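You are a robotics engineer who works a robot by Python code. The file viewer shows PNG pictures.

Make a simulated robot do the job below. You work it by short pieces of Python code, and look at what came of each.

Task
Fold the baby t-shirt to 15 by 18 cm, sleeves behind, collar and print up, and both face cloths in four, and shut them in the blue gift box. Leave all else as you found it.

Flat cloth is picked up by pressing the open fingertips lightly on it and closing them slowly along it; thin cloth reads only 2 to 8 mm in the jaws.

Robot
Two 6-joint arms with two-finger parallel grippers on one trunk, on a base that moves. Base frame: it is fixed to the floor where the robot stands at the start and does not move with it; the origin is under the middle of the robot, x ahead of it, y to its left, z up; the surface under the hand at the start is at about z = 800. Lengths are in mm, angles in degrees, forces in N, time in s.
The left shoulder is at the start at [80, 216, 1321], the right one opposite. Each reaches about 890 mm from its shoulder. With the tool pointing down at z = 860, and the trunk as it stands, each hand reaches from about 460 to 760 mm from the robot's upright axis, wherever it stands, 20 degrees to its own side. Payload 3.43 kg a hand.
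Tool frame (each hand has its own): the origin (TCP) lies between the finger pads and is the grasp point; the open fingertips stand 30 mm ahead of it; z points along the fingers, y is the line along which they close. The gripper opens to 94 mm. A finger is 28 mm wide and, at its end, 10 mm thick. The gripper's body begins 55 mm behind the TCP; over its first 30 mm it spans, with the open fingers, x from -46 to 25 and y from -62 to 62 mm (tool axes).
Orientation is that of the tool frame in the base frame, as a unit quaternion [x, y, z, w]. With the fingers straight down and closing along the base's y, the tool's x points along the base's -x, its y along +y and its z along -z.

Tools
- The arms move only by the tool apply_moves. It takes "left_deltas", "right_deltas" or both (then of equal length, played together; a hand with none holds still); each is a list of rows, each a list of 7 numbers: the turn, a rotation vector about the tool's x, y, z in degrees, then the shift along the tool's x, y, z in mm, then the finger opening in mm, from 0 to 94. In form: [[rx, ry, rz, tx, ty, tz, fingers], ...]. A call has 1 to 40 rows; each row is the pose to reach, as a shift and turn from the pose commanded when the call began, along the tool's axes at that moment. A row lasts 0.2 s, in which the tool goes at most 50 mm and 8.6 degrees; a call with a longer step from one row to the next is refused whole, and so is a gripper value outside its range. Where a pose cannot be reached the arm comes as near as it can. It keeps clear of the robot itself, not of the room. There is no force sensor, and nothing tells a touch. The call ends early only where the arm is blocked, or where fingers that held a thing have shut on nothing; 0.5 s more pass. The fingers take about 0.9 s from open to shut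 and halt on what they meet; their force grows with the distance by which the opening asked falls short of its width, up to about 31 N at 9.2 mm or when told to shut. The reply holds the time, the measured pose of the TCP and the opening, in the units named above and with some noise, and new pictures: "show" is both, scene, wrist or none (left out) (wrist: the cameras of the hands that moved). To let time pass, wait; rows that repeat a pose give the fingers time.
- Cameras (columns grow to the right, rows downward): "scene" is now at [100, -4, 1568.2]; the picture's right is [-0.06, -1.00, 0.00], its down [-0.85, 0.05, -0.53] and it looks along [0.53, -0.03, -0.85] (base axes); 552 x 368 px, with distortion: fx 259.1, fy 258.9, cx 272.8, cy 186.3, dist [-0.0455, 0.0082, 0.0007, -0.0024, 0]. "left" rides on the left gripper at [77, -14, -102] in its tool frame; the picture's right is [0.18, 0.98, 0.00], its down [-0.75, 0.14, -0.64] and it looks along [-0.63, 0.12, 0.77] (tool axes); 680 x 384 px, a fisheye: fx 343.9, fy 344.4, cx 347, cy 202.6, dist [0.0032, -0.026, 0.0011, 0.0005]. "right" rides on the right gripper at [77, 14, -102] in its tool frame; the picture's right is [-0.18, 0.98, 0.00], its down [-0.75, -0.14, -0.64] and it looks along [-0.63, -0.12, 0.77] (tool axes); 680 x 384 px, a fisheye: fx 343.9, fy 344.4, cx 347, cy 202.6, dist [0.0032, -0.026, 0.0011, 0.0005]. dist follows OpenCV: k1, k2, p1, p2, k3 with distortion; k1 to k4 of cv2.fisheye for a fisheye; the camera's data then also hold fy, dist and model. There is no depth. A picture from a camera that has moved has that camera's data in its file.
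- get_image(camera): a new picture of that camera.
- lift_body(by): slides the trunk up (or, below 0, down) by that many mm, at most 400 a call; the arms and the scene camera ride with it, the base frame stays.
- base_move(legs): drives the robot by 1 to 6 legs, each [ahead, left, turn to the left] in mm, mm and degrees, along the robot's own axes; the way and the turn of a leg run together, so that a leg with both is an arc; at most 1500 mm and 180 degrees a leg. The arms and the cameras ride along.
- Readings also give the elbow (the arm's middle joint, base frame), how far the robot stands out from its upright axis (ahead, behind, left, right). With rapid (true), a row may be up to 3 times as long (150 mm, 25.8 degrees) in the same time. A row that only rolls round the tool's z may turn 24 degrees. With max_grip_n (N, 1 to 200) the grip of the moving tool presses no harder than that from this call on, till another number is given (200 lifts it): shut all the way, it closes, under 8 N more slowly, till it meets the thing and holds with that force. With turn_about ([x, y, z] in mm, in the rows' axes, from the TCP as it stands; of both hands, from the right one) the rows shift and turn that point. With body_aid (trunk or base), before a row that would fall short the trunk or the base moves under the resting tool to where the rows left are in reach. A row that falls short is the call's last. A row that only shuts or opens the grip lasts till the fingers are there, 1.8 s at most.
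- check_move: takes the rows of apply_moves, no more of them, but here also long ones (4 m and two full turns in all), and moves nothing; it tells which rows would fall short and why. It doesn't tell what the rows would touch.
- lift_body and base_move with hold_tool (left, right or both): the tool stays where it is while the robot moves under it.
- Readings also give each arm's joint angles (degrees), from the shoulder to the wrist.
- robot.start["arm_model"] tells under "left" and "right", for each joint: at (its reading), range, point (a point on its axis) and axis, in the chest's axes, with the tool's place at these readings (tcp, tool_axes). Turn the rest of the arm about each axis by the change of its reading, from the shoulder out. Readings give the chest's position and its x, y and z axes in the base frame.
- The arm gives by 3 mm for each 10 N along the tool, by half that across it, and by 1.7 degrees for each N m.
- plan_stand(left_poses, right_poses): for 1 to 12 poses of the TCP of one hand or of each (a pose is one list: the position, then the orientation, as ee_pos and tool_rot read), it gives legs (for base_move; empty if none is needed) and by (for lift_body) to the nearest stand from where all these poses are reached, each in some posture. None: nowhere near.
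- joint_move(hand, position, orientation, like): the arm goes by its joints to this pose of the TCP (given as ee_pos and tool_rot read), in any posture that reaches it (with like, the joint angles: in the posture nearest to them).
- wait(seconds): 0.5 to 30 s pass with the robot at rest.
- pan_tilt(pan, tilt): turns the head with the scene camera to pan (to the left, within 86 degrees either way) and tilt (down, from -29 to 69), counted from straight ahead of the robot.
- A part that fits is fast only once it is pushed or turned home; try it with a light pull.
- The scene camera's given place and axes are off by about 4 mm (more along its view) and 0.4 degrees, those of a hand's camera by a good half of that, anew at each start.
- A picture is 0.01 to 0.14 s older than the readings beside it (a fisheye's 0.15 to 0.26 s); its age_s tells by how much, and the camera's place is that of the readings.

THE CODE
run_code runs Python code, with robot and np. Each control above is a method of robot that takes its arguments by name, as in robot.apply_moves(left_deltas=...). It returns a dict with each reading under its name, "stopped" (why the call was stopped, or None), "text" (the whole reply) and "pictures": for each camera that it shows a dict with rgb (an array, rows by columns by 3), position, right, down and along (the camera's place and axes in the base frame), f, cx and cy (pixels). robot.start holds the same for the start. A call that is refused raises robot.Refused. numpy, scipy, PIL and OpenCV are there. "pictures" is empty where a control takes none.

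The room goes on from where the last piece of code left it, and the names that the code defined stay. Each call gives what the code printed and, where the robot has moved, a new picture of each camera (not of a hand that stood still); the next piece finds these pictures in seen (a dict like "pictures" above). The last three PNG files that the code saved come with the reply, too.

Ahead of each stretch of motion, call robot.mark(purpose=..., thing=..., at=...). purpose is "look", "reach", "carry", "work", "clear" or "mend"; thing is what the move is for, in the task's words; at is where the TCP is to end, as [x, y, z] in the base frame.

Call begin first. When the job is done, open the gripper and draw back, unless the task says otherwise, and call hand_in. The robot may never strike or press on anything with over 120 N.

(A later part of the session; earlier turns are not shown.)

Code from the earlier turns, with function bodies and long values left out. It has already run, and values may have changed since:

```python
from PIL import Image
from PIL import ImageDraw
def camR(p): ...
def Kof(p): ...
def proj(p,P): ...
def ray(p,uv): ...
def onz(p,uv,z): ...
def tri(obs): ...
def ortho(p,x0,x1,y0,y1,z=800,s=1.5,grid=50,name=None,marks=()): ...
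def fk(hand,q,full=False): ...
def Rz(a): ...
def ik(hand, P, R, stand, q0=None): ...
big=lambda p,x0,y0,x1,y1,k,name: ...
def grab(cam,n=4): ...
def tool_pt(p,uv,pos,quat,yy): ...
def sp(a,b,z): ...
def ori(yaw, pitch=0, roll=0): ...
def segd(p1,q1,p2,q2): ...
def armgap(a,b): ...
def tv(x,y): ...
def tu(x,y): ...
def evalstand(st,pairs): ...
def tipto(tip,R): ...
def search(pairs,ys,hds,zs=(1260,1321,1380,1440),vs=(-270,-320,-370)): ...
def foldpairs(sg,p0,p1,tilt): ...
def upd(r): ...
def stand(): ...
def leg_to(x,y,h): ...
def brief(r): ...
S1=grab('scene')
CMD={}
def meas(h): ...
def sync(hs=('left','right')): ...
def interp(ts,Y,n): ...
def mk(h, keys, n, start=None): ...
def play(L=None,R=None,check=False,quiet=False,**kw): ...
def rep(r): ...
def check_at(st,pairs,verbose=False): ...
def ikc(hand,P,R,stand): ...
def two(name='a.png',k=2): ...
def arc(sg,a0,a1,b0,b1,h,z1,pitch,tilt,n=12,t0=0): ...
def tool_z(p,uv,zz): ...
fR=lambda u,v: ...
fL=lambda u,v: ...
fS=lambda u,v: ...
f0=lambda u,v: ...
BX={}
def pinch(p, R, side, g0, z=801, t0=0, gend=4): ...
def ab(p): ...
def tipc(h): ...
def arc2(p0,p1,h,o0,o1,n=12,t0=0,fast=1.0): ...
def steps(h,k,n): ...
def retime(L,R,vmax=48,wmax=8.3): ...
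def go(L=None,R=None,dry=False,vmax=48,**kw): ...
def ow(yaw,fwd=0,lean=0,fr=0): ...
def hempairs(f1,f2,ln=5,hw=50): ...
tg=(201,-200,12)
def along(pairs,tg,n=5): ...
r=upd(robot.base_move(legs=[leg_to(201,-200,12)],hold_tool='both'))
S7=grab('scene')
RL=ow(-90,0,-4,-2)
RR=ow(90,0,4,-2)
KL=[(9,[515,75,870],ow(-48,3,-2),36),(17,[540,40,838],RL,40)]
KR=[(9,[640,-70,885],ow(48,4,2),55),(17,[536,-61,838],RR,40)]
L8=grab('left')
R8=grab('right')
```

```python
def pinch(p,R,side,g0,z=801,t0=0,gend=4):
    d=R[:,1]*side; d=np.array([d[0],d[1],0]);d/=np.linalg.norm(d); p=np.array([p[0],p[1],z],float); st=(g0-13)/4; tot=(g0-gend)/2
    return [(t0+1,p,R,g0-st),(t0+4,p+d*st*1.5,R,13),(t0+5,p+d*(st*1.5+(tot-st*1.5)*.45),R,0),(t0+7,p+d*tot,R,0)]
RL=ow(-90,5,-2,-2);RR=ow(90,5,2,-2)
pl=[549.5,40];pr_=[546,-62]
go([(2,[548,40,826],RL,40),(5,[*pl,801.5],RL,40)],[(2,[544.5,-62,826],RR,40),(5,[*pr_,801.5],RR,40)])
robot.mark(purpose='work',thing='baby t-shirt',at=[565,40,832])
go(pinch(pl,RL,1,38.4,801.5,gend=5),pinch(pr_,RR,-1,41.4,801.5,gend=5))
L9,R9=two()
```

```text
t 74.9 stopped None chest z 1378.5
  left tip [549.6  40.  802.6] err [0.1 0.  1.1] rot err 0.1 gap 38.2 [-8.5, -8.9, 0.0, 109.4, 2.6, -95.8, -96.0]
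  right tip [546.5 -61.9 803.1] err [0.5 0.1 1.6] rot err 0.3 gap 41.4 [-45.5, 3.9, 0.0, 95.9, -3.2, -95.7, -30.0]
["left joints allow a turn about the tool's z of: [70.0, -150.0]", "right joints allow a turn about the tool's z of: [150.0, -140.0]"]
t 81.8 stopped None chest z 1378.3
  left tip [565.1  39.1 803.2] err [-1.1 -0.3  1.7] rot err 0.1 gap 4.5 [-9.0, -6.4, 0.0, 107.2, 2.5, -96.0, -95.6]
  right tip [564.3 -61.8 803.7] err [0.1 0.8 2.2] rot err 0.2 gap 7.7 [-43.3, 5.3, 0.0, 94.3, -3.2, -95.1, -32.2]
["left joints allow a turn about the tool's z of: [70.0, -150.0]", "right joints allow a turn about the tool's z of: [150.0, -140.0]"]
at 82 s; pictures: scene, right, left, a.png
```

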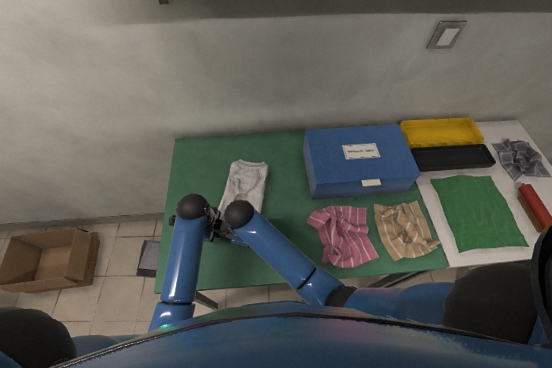

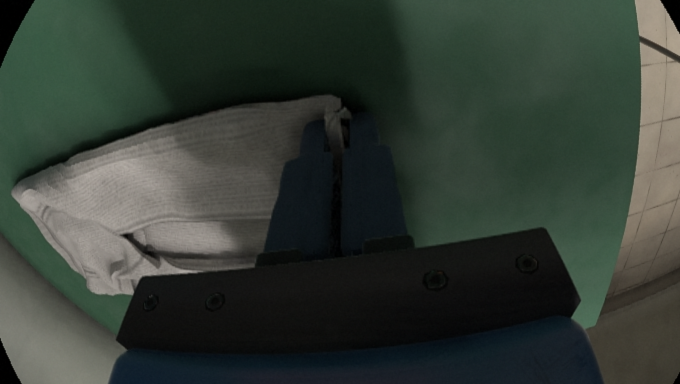

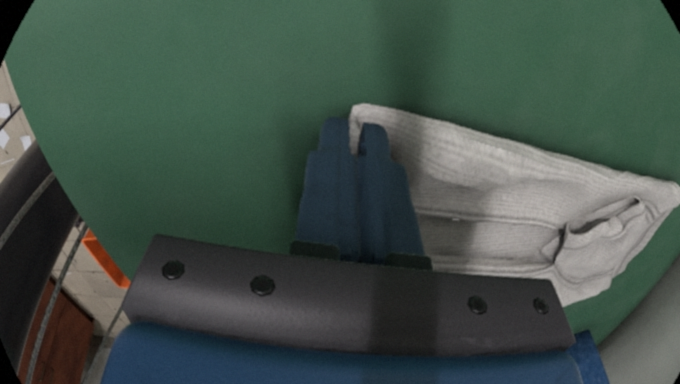

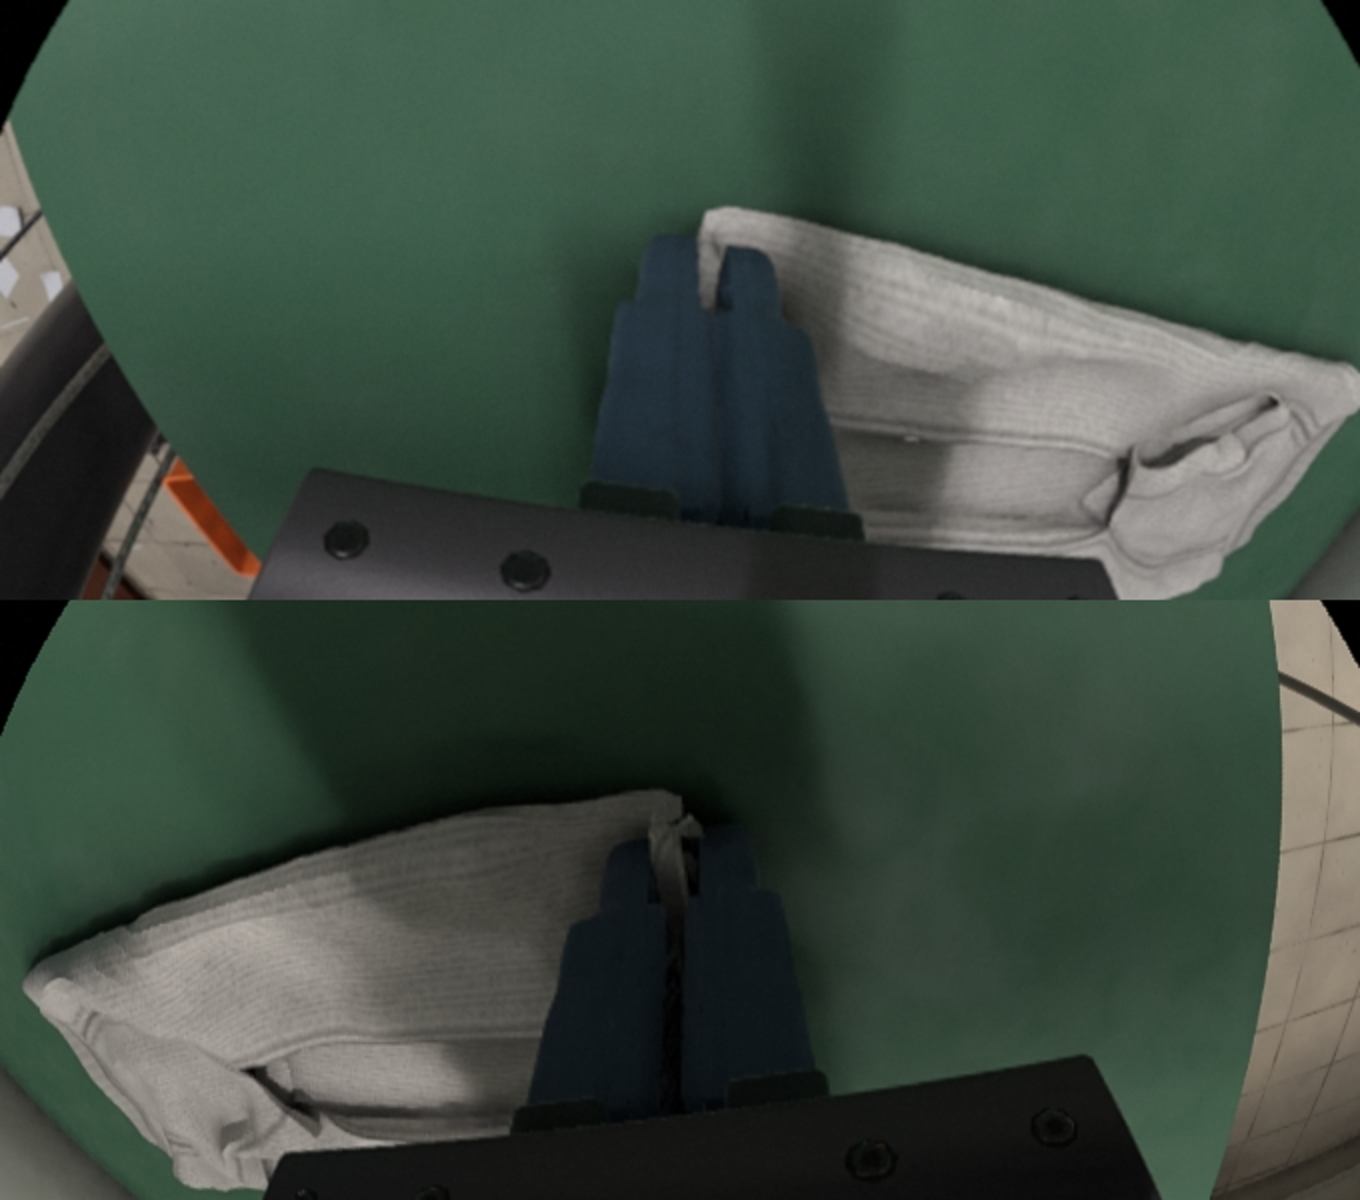

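```python
def arc3(p0,p1,h,fo,n=14,t0=0):
    ks=[];p0=np.array(p0,float);p1=np.array(p1,float)
    for i in range(1,n+1):
        u=i/n;u=u*u*(3-2*u)*.6+u*.4;th=np.pi*u;w=.75*(1-np.cos(th))/2+.25*u
        p=p0+(p1-p0)*w;p[2]=p0[2]+(p1[2]-p0[2])*u+h*np.sin(th)
        ks.append((t0+i,p,fo(u),0))
    return ks
fw=lambda u:np.interp(u,[0,.3,.6,1],[5,14,10,2])
robot.mark(purpose='work',thing='baby t-shirt',at=[835,31,856])
KL=arc3(tipc('left'),[835,31,827],98,lambda u:ow(-90,fw(u),-2,-2+2*u),16);KR=arc3(tipc('right'),[836,-71,827],98,lambda u:ow(90,fw(u),2,-2+2*u),16)
go(KL,KR,dry=True);go(KL,KR)
L9,R9=two('c.png');S9=grab('scene')
ortho(L9,640,910,-130,100,z=808,s=4,grid=20,name='a.png');ortho(R9,640,910,-130,100,z=808,s=4,grid=20,name='b.png')
```

```text
left max step 31.8 2.1 margins [18, 17, 15, 14, 14, 12, 10, 10, 11, 14, 17, 21, 24, 14, 8, 3]
right max step 32.2 2.1 margins [12, 12, 13, 13, 12, 11, 10, 10, 12, 14, 18, 22, 24, 16, 10, 6]
gap [25, 25, 25, 25, 25, 25, 25, 25, 24, 24, 24, 24, 24, 24, 24, 24]
every row is in reach
t 85.6 stopped None chest z 1378.3
  left tip [835.   31.1 826.6] err [ 0.   0.1 -0.4] rot err 0.3 gap 4.5 [-11.6, 46.8, 0.0, 32.4, 2.3, -77.0, -91.5]
  right tip [836.5 -71.4 827. ] err [ 0.5 -0.4  0. ] rot err 0.4 gap 7.7 [-19.4, 45.7, 0.0, 34.6, 0.4, -77.7, -57.8]
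["left joints allow a turn about the tool's z of: [80.0, -150.0]", "right joints allow a turn about the tool's z of: [150.0, -110.0]"]
at 89 s; pictures: scene, right, left, c.png, a.png, b.png
```

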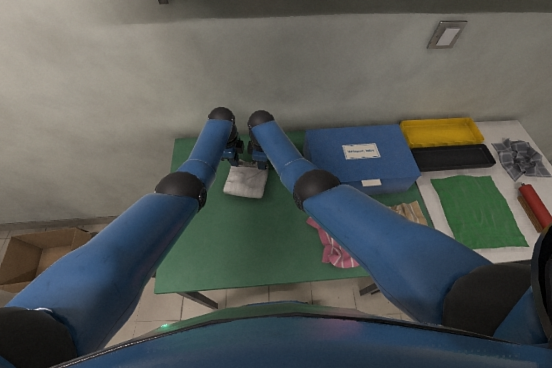

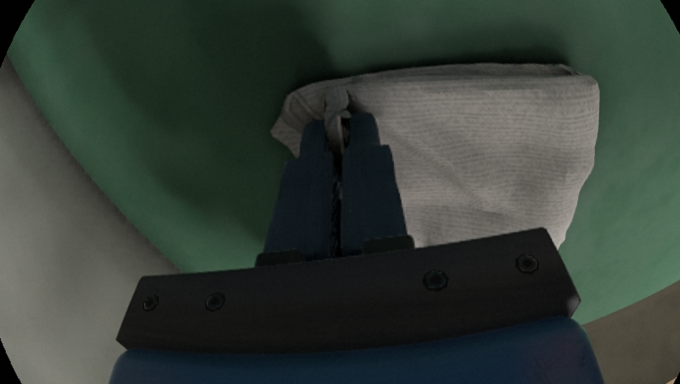

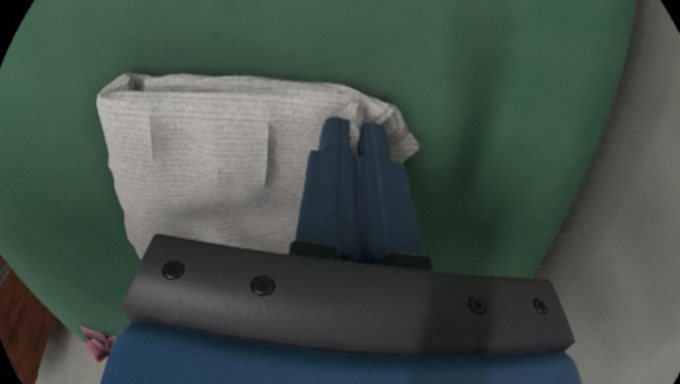

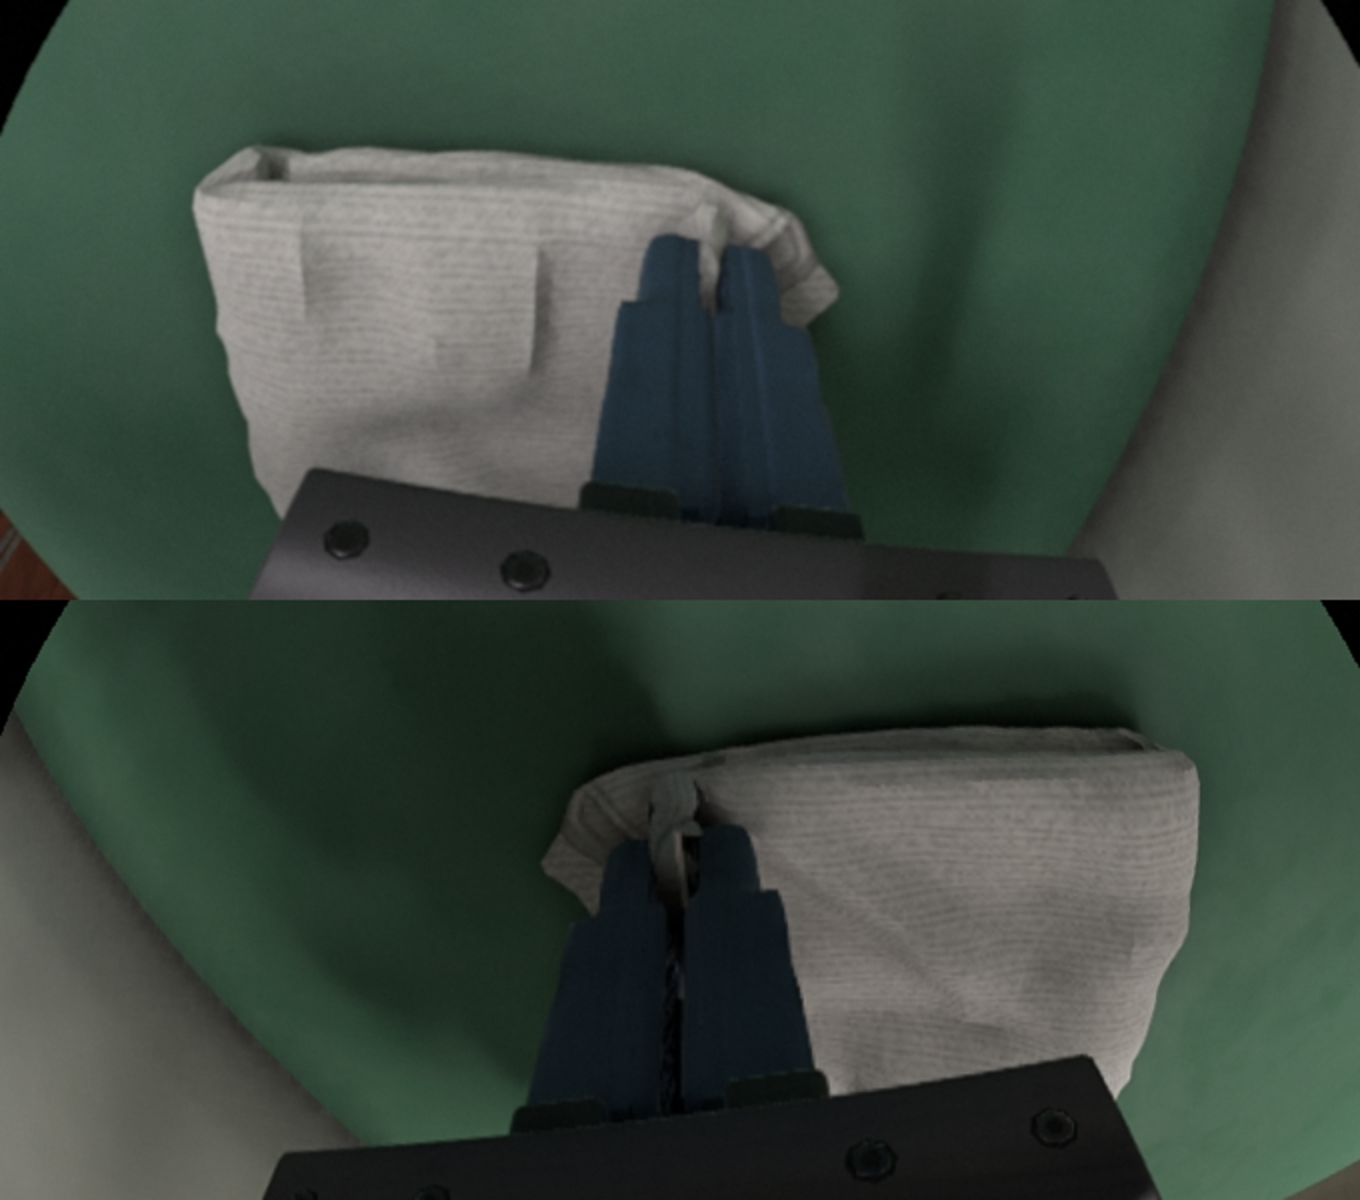

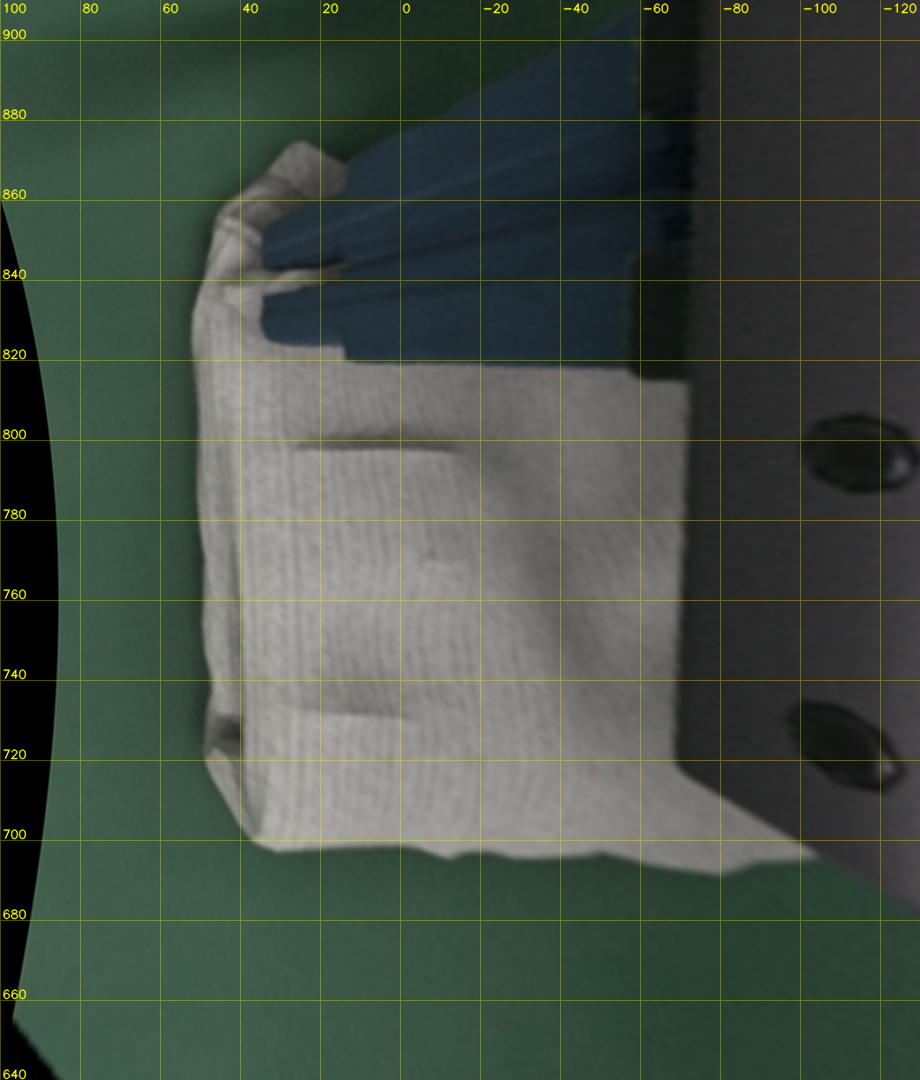

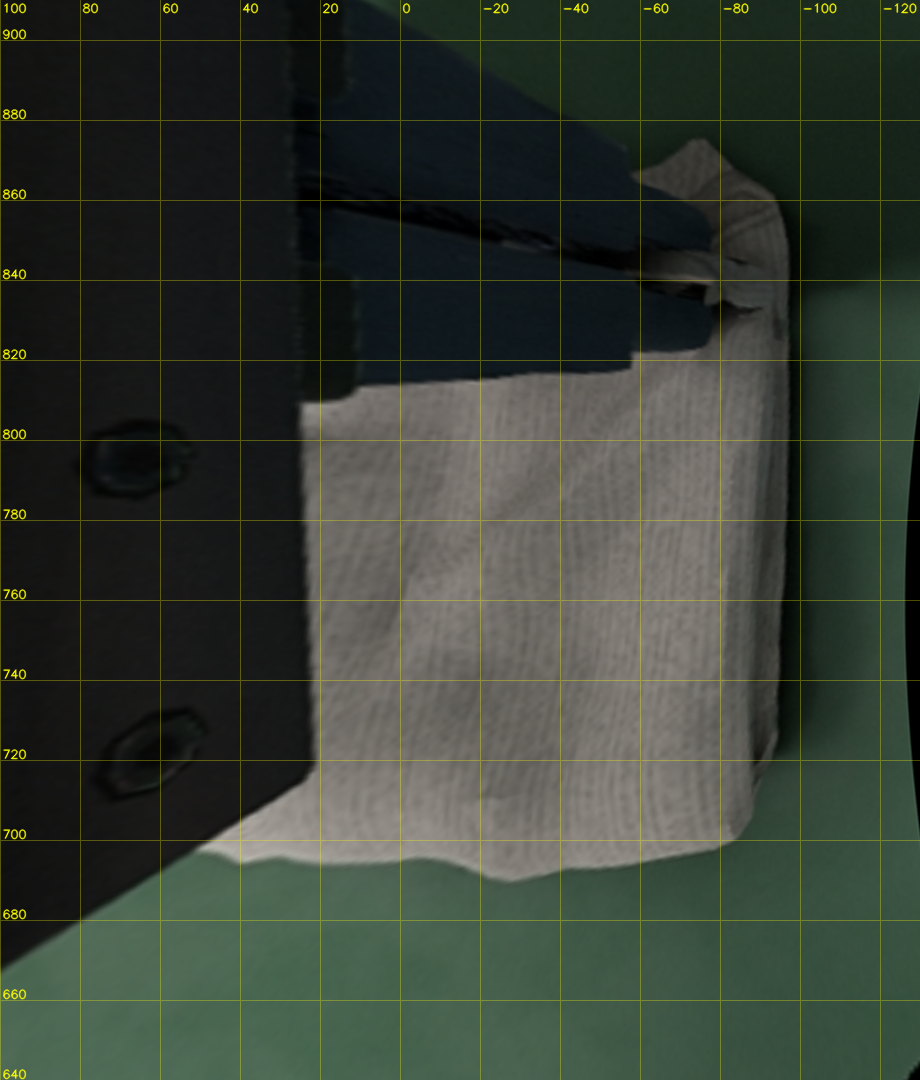

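```python
ortho(S9,640,910,-130,100,z=808,s=4,grid=20,name='a.png')
# tangent rays on the crease, in the x-z plane
for p,xx,yy in [(L9,697,-20),(R9,693,-20)]:
    print(p['position'],[round(p['position'][0]+(xx-p['position'][0])*(p['position'][2]-z)/(p['position'][2]-808),1) for z in (808,815,822,830)])
print(S9['position'])
```

```text
[815.45 112.3  954.9 ] [np.float64(697.0), np.float64(702.6), np.float64(708.3), np.float64(714.7)]
[ 816.55 -152.05  956.35] [np.float64(693.0), np.float64(698.8), np.float64(704.7), np.float64(711.3)]
[ 297.2 -184.8 1622.8]
at 89 s; pictures: a.png
```

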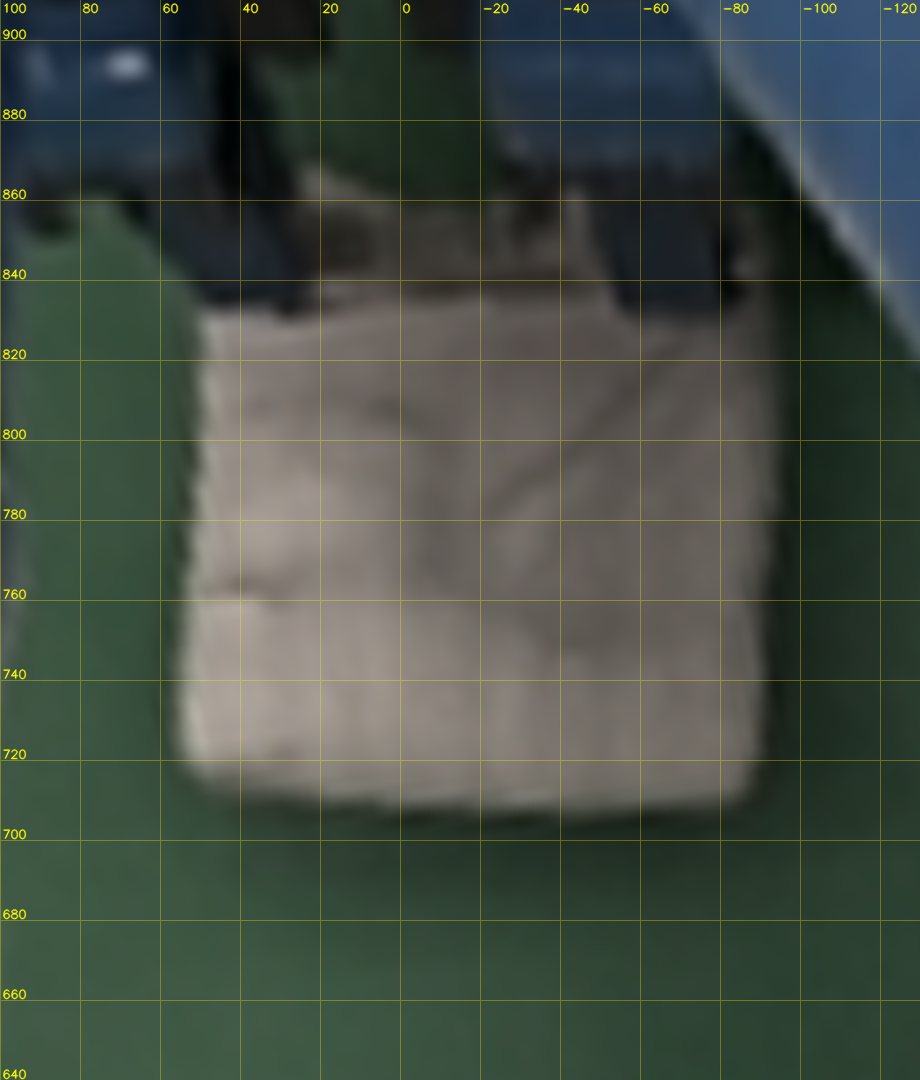

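```python
def both(f): return [f(i,1) for i in range(len(T))],[f(i,-1) for i in range(len(T))]
T=[(3,818,843,-2,0),(6,812,826,-12,0),(7,812,825,-12,0),(9,818,826,-8,28),(11,832,826,-2,34),(14,862,825,6,34),(19,850,885,15,34)]
KL=[(t,[x,31,z],ow(-90,f,-2),g) for t,x,z,f,g in T];KR=[(t,[x+1,-71,z],ow(90,f,2),g) for t,x,z,f,g in T]
go(KL,KR,dry=True)
```

```text
left max step 18.1 4.4 margins [5, 7, 7, 1, -17, -27, -28, -24, -17, -11, -6, -6, -8, -5, 4, 12, 21, 28, 31]
right max step 18.1 4.4 margins [7, 9, 10, 4, -9, -18, -18, -15, -9, -4, 0, 0, -1, 1, 6, 14, 22, 28, 30]
gap [24, 24, 24, 24, None, None, None, None, None, None, None, None, None, None, 24, 24, 24, 24, 24]
left hand would fall short: row 5, 6, 7, 8, 9, 10, 11, 13 (row 5: the arm is stretched; short by 6.0 mm and 3.0 degrees; another posture of the arm reaches the last pose; with body_aid the robot looks for a place from which the rows are in reach)
right hand would fall short: row 5, 6, 7, 8, 9 (row 5: the arm is stretched; short by 3.0 mm and 1.0 degrees; another posture of the arm reaches the last pose; with body_aid the robot looks for a place from which the rows are in reach)
at 89 s; pictures: scene
```

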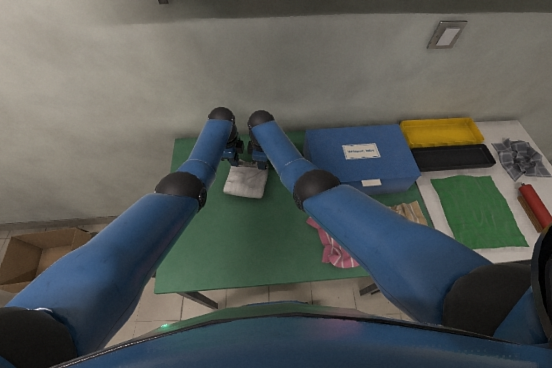

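```python
T=[(3,818,843,0,0),(6,812,827,-2,0),(7,812,826,-2,0),(9,818,827,-1,28),(11,832,828,2,34),(14,862,829,9,34),(16,862,855,12,34),(20,800,905,14,34)]
KL=[(t,[x,31,z],ow(-90,f,-2),g) for t,x,z,f,g in T];KR=[(t,[x+1,-71,z],ow(90,f,2),g) for t,x,z,f,g in T]
KL[-1]=(20,[805,45,905],ow(-90,14,-2),34);KR[-1]=(20,[805,-90,905],ow(90,14,2),34)
go(KL,KR)
L9=grab('left');R9=grab('right');S9=grab('scene')
ortho(L9,660,910,-130,100,z=812,s=4,grid=20,name='a.png');ortho(R9,660,910,-130,100,z=812,s=4,grid=20,name='b.png');ortho(S9,660,910,-130,100,z=812,s=4,grid=20,name='c.png')
```

```text
t 93.2 stopped None chest z 1378.3
  left tip [804.6  45.  904.8] err [-0.4 -0.  -0.2] rot err 0.2 gap 33.9 [-10.0, 28.0, 0.0, 79.0, 2.6, -93.3, -92.4]
  right tip [805.4 -89.6 905.1] err [0.4 0.4 0.1] rot err 0.4 gap 34.4 [-22.2, 27.7, 0.0, 79.6, -6.1, -94.8, -56.4]
["left joints allow a turn about the tool's z of: [80.0, -260.0]", "right joints allow a turn about the tool's z of: [220.0, -110.0]"]
at 93 s; pictures: scene, right, left, a.png, b.png, c.png
```

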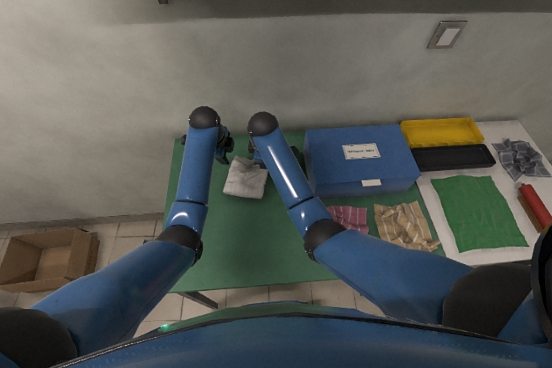

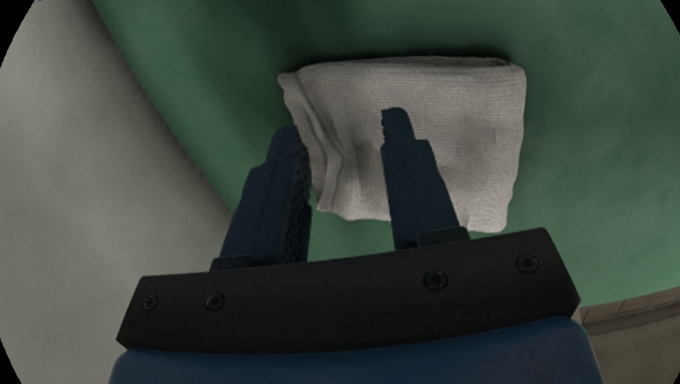

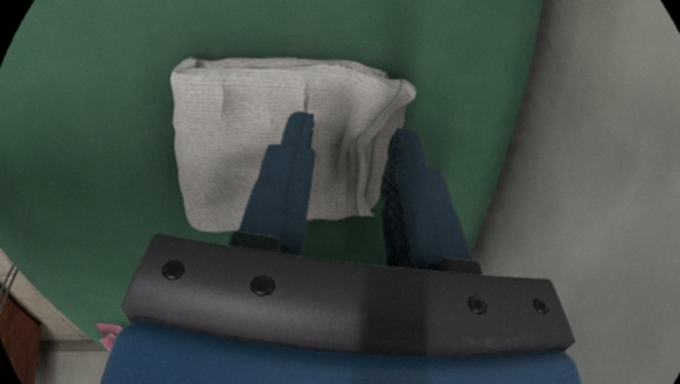

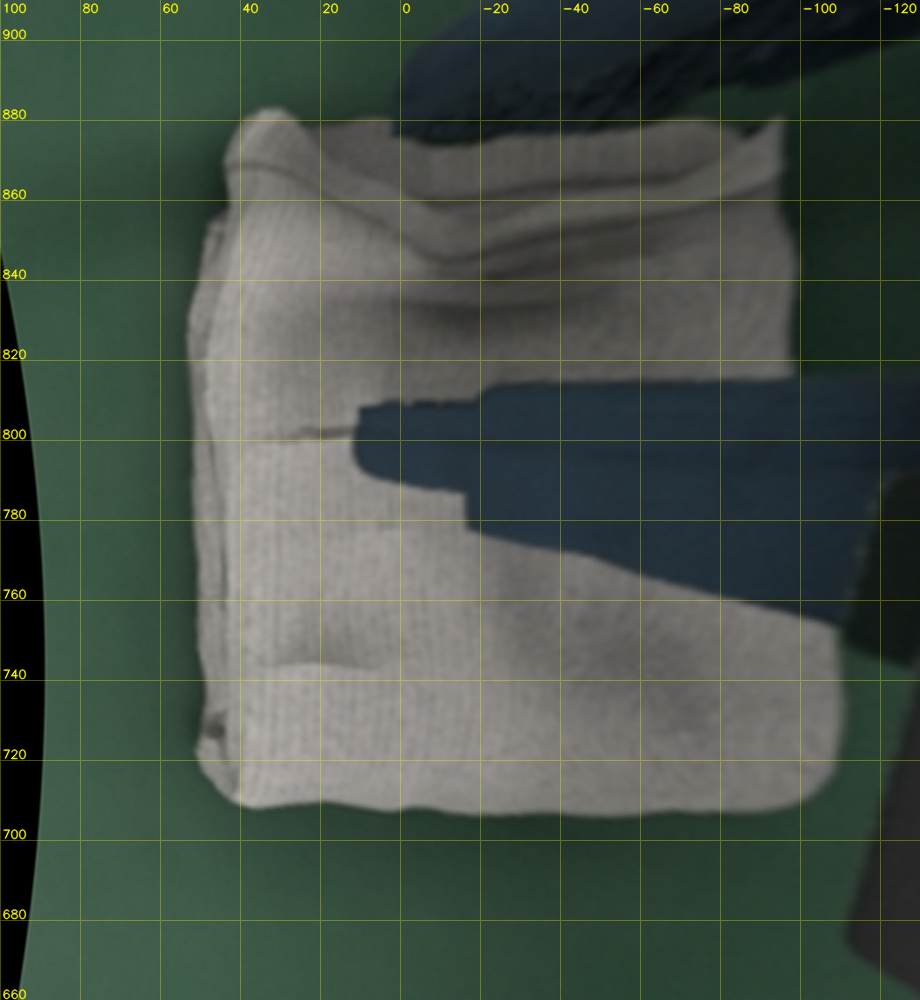

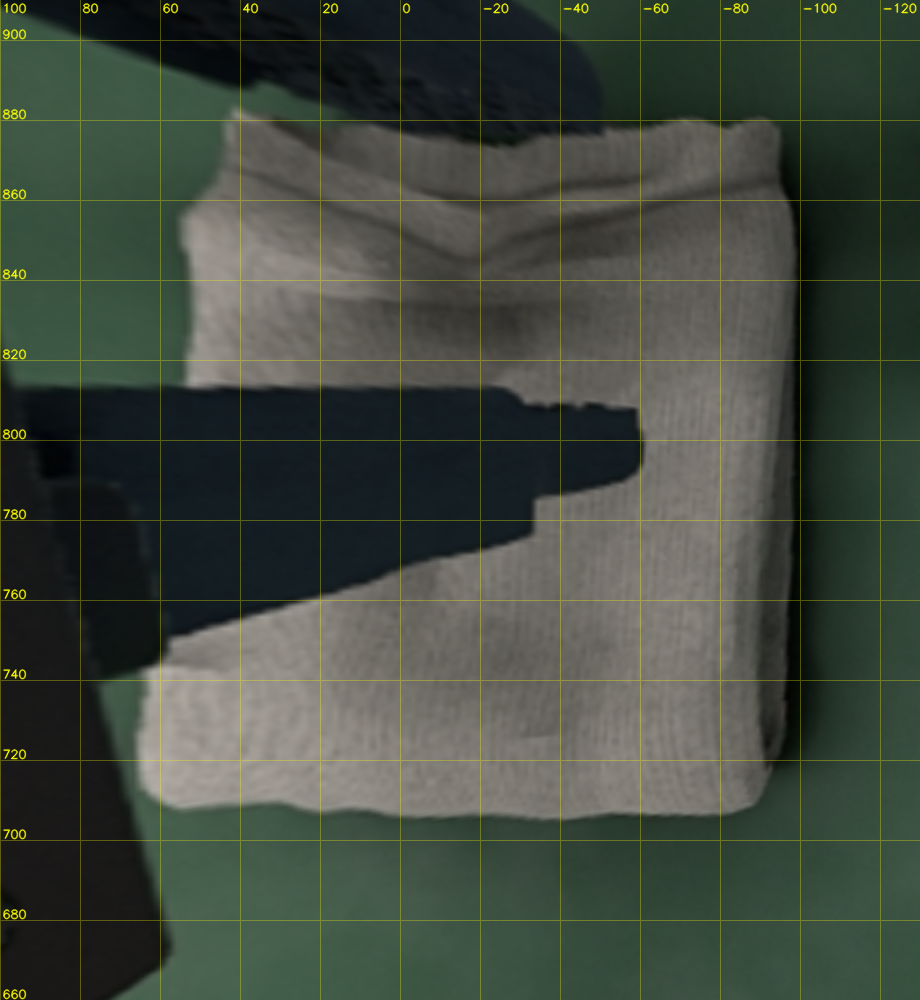

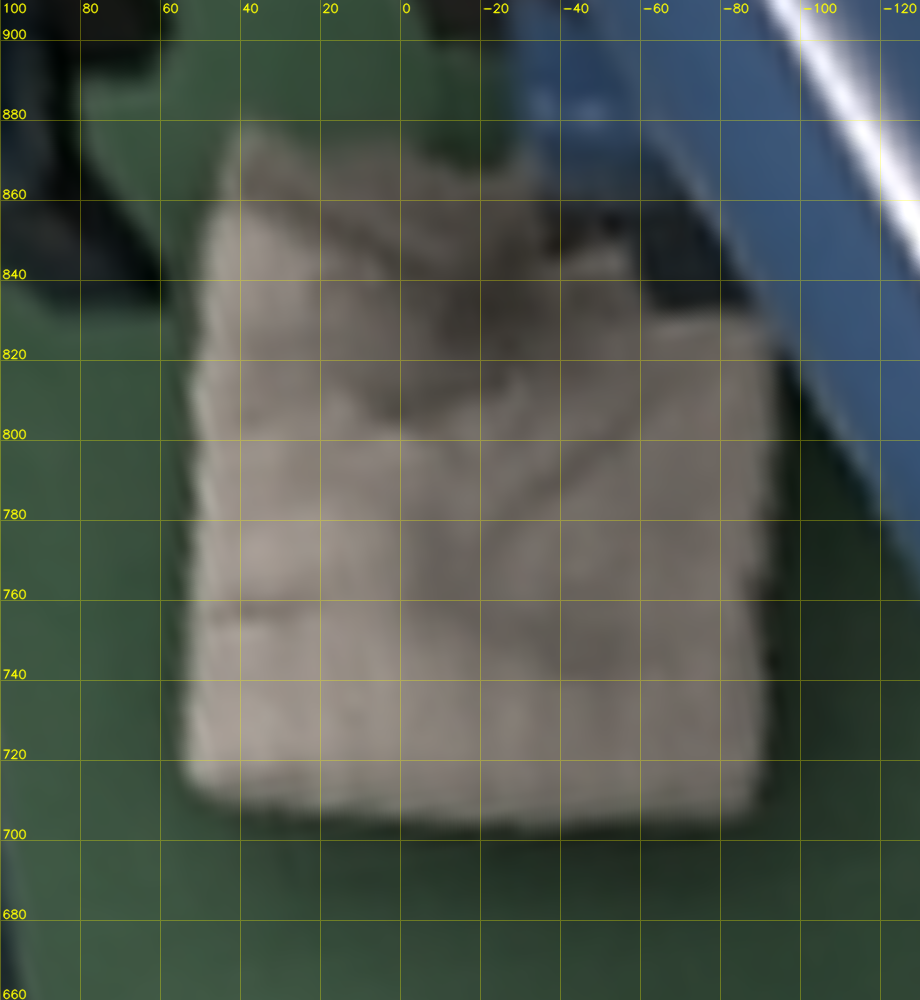

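```python
BA=13.5;B0=np.array([734.,-268]);eV=np.array([np.cos(np.radians(BA)),np.sin(np.radians(BA))]);eU=np.array([eV[1],-eV[0]])
def bp(U,V,z): return np.r_[B0+U*eU+V*eV,z]
def UV(p): return np.round([(p[:2]-B0)@eU,(p[:2]-B0)@eV,p[2]],1)
X,e=tri([(S1,(1412/3,175/3)),(S7,(447,35))]);print('switch',X.round(),UV(X),e)
X,e=tri([(S1,(622/3,40/3)),(S7,(163,3))]);print('bracket',X.round(),UV(X),e)
big(S7,295,115,430,205,10,'a.png')
HV,HZ,RT=221.,917.,247.5
def fork(th,ph,d=18,g=30,U=172.5,ds=0):
    t=np.array([np.cos(np.radians(ph)),-np.sin(np.radians(ph))]);n=np.array([-t[1],t[0]])
    E=np.array([HV-RT*np.cos(np.radians(th)),HZ+RT*np.sin(np.radians(th))]);al=np.radians(max(0,th-ph))
    s_=g/2-d*np.tan(al)-1.5/np.cos(al)+ds
    c=E+d*t+s_*n
    return bp(U,c[0],c[1]),ow(90,90-ph,0,BA)
for th,ph in [(0,20),(20,20),(45,25),(70,38),(90,52),(105,62)]:
    p,R=fork(th,ph);print(th,p.round(),ikc('right',*tipto(p,R),stand())[:2])
```

```text
switch [1102. -589. 1215.] [ 397.8  283.4 1215.1] [array([-0.1,  0.3]), array([ 0.1, -0.3])]
bracket [ 873.  131. 1349.] [-355.6  228.2 1349.1] [array([ 0.1, -0.4]), array([-0.1,  0.5])]
0 [ 769. -437.  924.] (array([ 35.49401558, -17.15684451,   0.        , 110.68352072,
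         0.        , -42.53680257,   0.        ]), np.float64(36.31647928054646))
20 [ 784. -433. 1008.] (array([ 33.56087741, -14.01291498,   0.        , 123.41749265,
         0.        , -51.70125269,   0.        ]), np.float64(23.582507349164985))
45 [ 838. -421. 1091.] (array([ 27.10099161,   1.30078706,   0.        , 128.04183793,
         0.        , -69.35025592,   0.        ]), np.float64(18.95816206834658))
70 [ 922. -400. 1140.] (array([ 19.82093243,  24.89172405,   0.        , 114.97792779,
         0.        , -89.69896005,   0.        ]), np.float64(25.301039946598365))
90 [ 999. -382. 1150.] (array([ 15.31855998,  43.80177723,   0.        ,  89.68894025,
         0.        , -96.47747132,   0.        ]), np.float64(18.522528677039404))
105 [1056. -368. 1138.] (array([ 12.97106332,  58.65289886,   0.        ,  60.72339525,
         0.        , -92.03104091,   0.        ]), np.float64(22.968959090454135))
at 93 s; pictures: a.png
```

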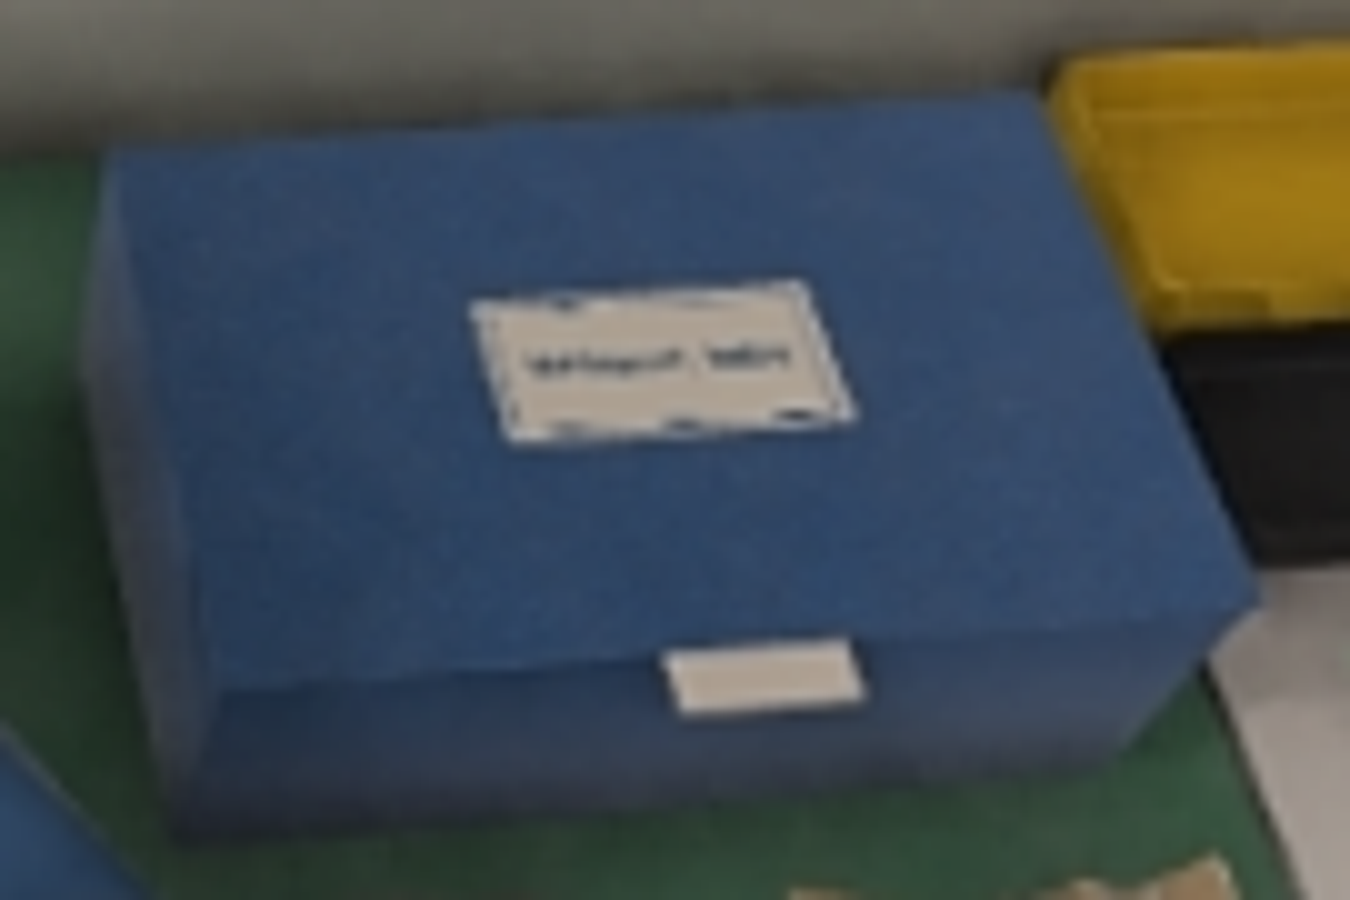

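```python
p0,Rf=fork(0,20,d=-22,ds=-5)
robot.mark(purpose='reach',thing='blue gift box',at=(fork(0,20)[0]-30*Rf[:,2]).round().tolist())
KL=[(12,[600,130,915],ow(-50,14,0),60)]
KR=[(6,[715,-170,935],ow(90,30,0,4),32),(11,bp(100,-80,945),ow(90,56,0,10),30),(17,p0,Rf,30)]
go(KL,KR,dry=True);go(KL,KR)
R10=grab('right');S10=grab('scene')
def overlay(p,pts,name,k=2):
    im=Image.fromarray(p['rgb']).resize((p['rgb'].shape[1]*k,p['rgb'].shape[0]*k),Image.BICUBIC);d=ImageDraw.Draw(im)
    for u,v in proj(p,pts): u=(u+.5)*k;v=(v+.5)*k;d.ellipse([u-3,v-3,u+3,v+3],outline=(255,0,0))
    im.save(name)
overlay(R10,[BX['tabFL'],BX['tabFR'],BX['tabBL'],BX['lidFL'],BX['botFL']],'a.png')
```

```text
left max step 25.5 4.6 margins [21, 20, 19, 17, 15, 14, 12, 11, 10, 9, 8, 8, 8, 8, 8, 8, 8, 8]
right max step 45.5 5.0 margins [20, 19, 18, 18, 19, 21, 25, 19, 15, 13, 13, 14, 16, 19, 23, 27, 30, 31]
gap [62, 75, 95, 119, 147, 175, 210, 257, 307, 327, 322, 308, 294, 281, 275, 275, 278, 279]
right hand would fall short: row 12, 13, 14, 15, 16, 17, 18 (row 12: the arm would meet the robot's body; short by 10.0 mm and 1.0 degrees; the last pose is in reach with the trunk moved by -200.0 mm; with body_aid the robot looks for a place from which the rows are in reach)
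left max step 25.5 4.6 margins [21, 20, 19, 17, 15, 14, 12, 11, 10, 9, 8, 8, 8, 8, 8, 8, 8, 8]
right max step 45.5 5.0 margins [20, 19, 18, 18, 19, 21, 25, 19, 15, 13, 13, 14, 16, 19, 23, 27, 30, 31]
gap [62, 75, 95, 119, 147, 175, 210, 257, 307, 327, 322, 308, 294, 281, 275, 275, 278, 279]
right hand would fall short: row 12, 13, 14, 15, 16, 17, 18 (row 12: the arm would meet the robot's body; short by 10.0 mm and 1.0 degrees; the last pose is in reach with the trunk moved by -200.0 mm; with body_aid the robot looks for a place from which the rows are in reach)
Traceback (most recent call last):
  File "code42", line 6, in <module>
    go(KL,KR,dry=True);go(KL,KR)
                       ~~^^^^^^^
  File "code29", line 23, in go
    play(L,R,check=True);raise RuntimeError('short')
                         ^^^^^^^^^^^^^^^^^^^^^^^^^^^
RuntimeError: short
at 93 s; pictures: scene
```

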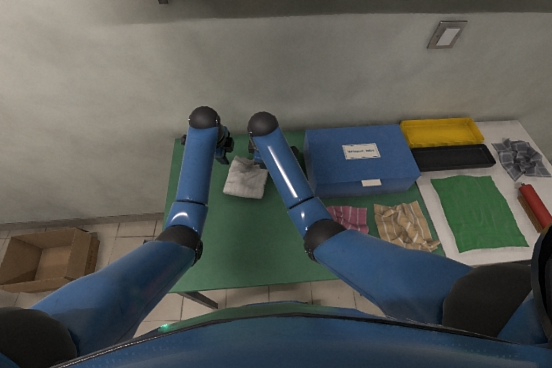

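```python
for ph0 in (28,34,40):
    prs=[(None,tipto([715,-170,935],ow(90,30,0,4))),(None,tipto(bp(110,-65,945),ow(90,80-ph0,0,10))),(None,tipto(*fork(0,ph0,d=-20,ds=-4)))]+[(None,tipto(*fork(th,max(ph,ph0)))) for th,ph in [(0,0),(10,0),(20,0),(32,0),(45,25),(70,38),(90,50),(105,57)]]
    print(ph0,[ikc('right',*p[1],stand())[0].round().tolist()[:2] for p in prs],[int(ikc('right',*p[1],stand())[1]) for p in prs],check_at(stand(),prs)[:200])
```

```text
28 [[-25.0, 2.0], [22.0, -26.0], [39.0, -20.0], [34.0, -15.0], [33.0, -14.0], [32.0, -11.0], [30.0, -5.0], [27.0, 3.0], [20.0, 25.0], [16.0, 42.0], [13.0, 54.0]] [21, 14, 26, 32, 26, 21, 18, 18, 25, 20, 25] right hand would fall short: row 2, 3, 4, 5, 6, 7 (row 2: the arm would meet the robot's body; short by 4.0 mm and 0.0 degrees; another posture of the arm reaches the last pose; with body_aid the robo
34 [[-25.0, 2.0], [20.0, -22.0], [36.0, -18.0], [32.0, -13.0], [32.0, -12.0], [31.0, -8.0], [28.0, -1.0], [26.0, 7.0], [20.0, 25.0], [16.0, 42.0], [13.0, 54.0]] [21, 13, 24, 31, 24, 20, 17, 19, 25, 20, 25] right hand would fall short: row 3 (row 3: the arm would meet the robot's body; short by 53.0 mm and 8.0 degrees; another posture of the arm reaches the last pose; with body_aid the robot looks for a 
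40 [[-25.0, 2.0], [19.0, -19.0], [34.0, -15.0], [31.0, -11.0], [30.0, -9.0], [29.0, -5.0], [27.0, 2.0], [24.0, 11.0], [20.0, 26.0], [16.0, 42.0], [13.0, 54.0]] [21, 13, 23, 30, 24, 20, 18, 20, 22, 20, 25] every row is in reach
at 93 s; pictures: scene
```

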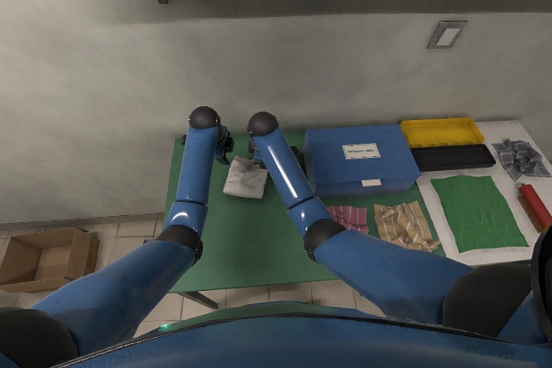

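```python
p0,Rf=fork(0,40,d=-16,ds=-4,g=36)
KR=[(6,[715,-180,940],ow(90,26,0,4),34),(11,bp(110,-55,955),ow(90,42,0,10),36),(17,p0,Rf,36)]
go(KL,KR)
R10=grab('right');S10=grab('scene')
def overlay(p,pts,name,k=2):
    im=Image.fromarray(p['rgb']).resize((p['rgb'].shape[1]*k,p['rgb'].shape[0]*k),Image.BICUBIC);d=ImageDraw.Draw(im)
    for u,v in proj(p,pts): u=(u+.5)*k;v=(v+.5)*k;d.ellipse([u-3,v-3,u+3,v+3],outline=(255,0,0))
    im.save(name)
overlay(R10,[BX['tabFL'],BX['tabFR'],BX['tabBL'],BX['lidFL'],BX['botFL']],'a.png')
```

```text
t 97.7 stopped None chest z 1378.3
  left tip [599.8 131.1 915. ] err [-0.2  1.1  0. ] rot err 0.3 gap 59.8 [5.6, -0.4, 0.0, 120.5, 4.5, -106.6, -66.7]
  right tip [ 744.8 -442.6  936.9] err [0.4 0.3 0.1] rot err 0.3 gap 34.4 [33.2, -14.0, 0.0, 123.5, 27.4, -67.4, -124.8]
["left joints allow a turn about the tool's z of: [100.0, -230.0]", "right joints allow a turn about the tool's z of: [290.0, -40.0]"]
at 98 s; pictures: scene, right, left, a.png
```

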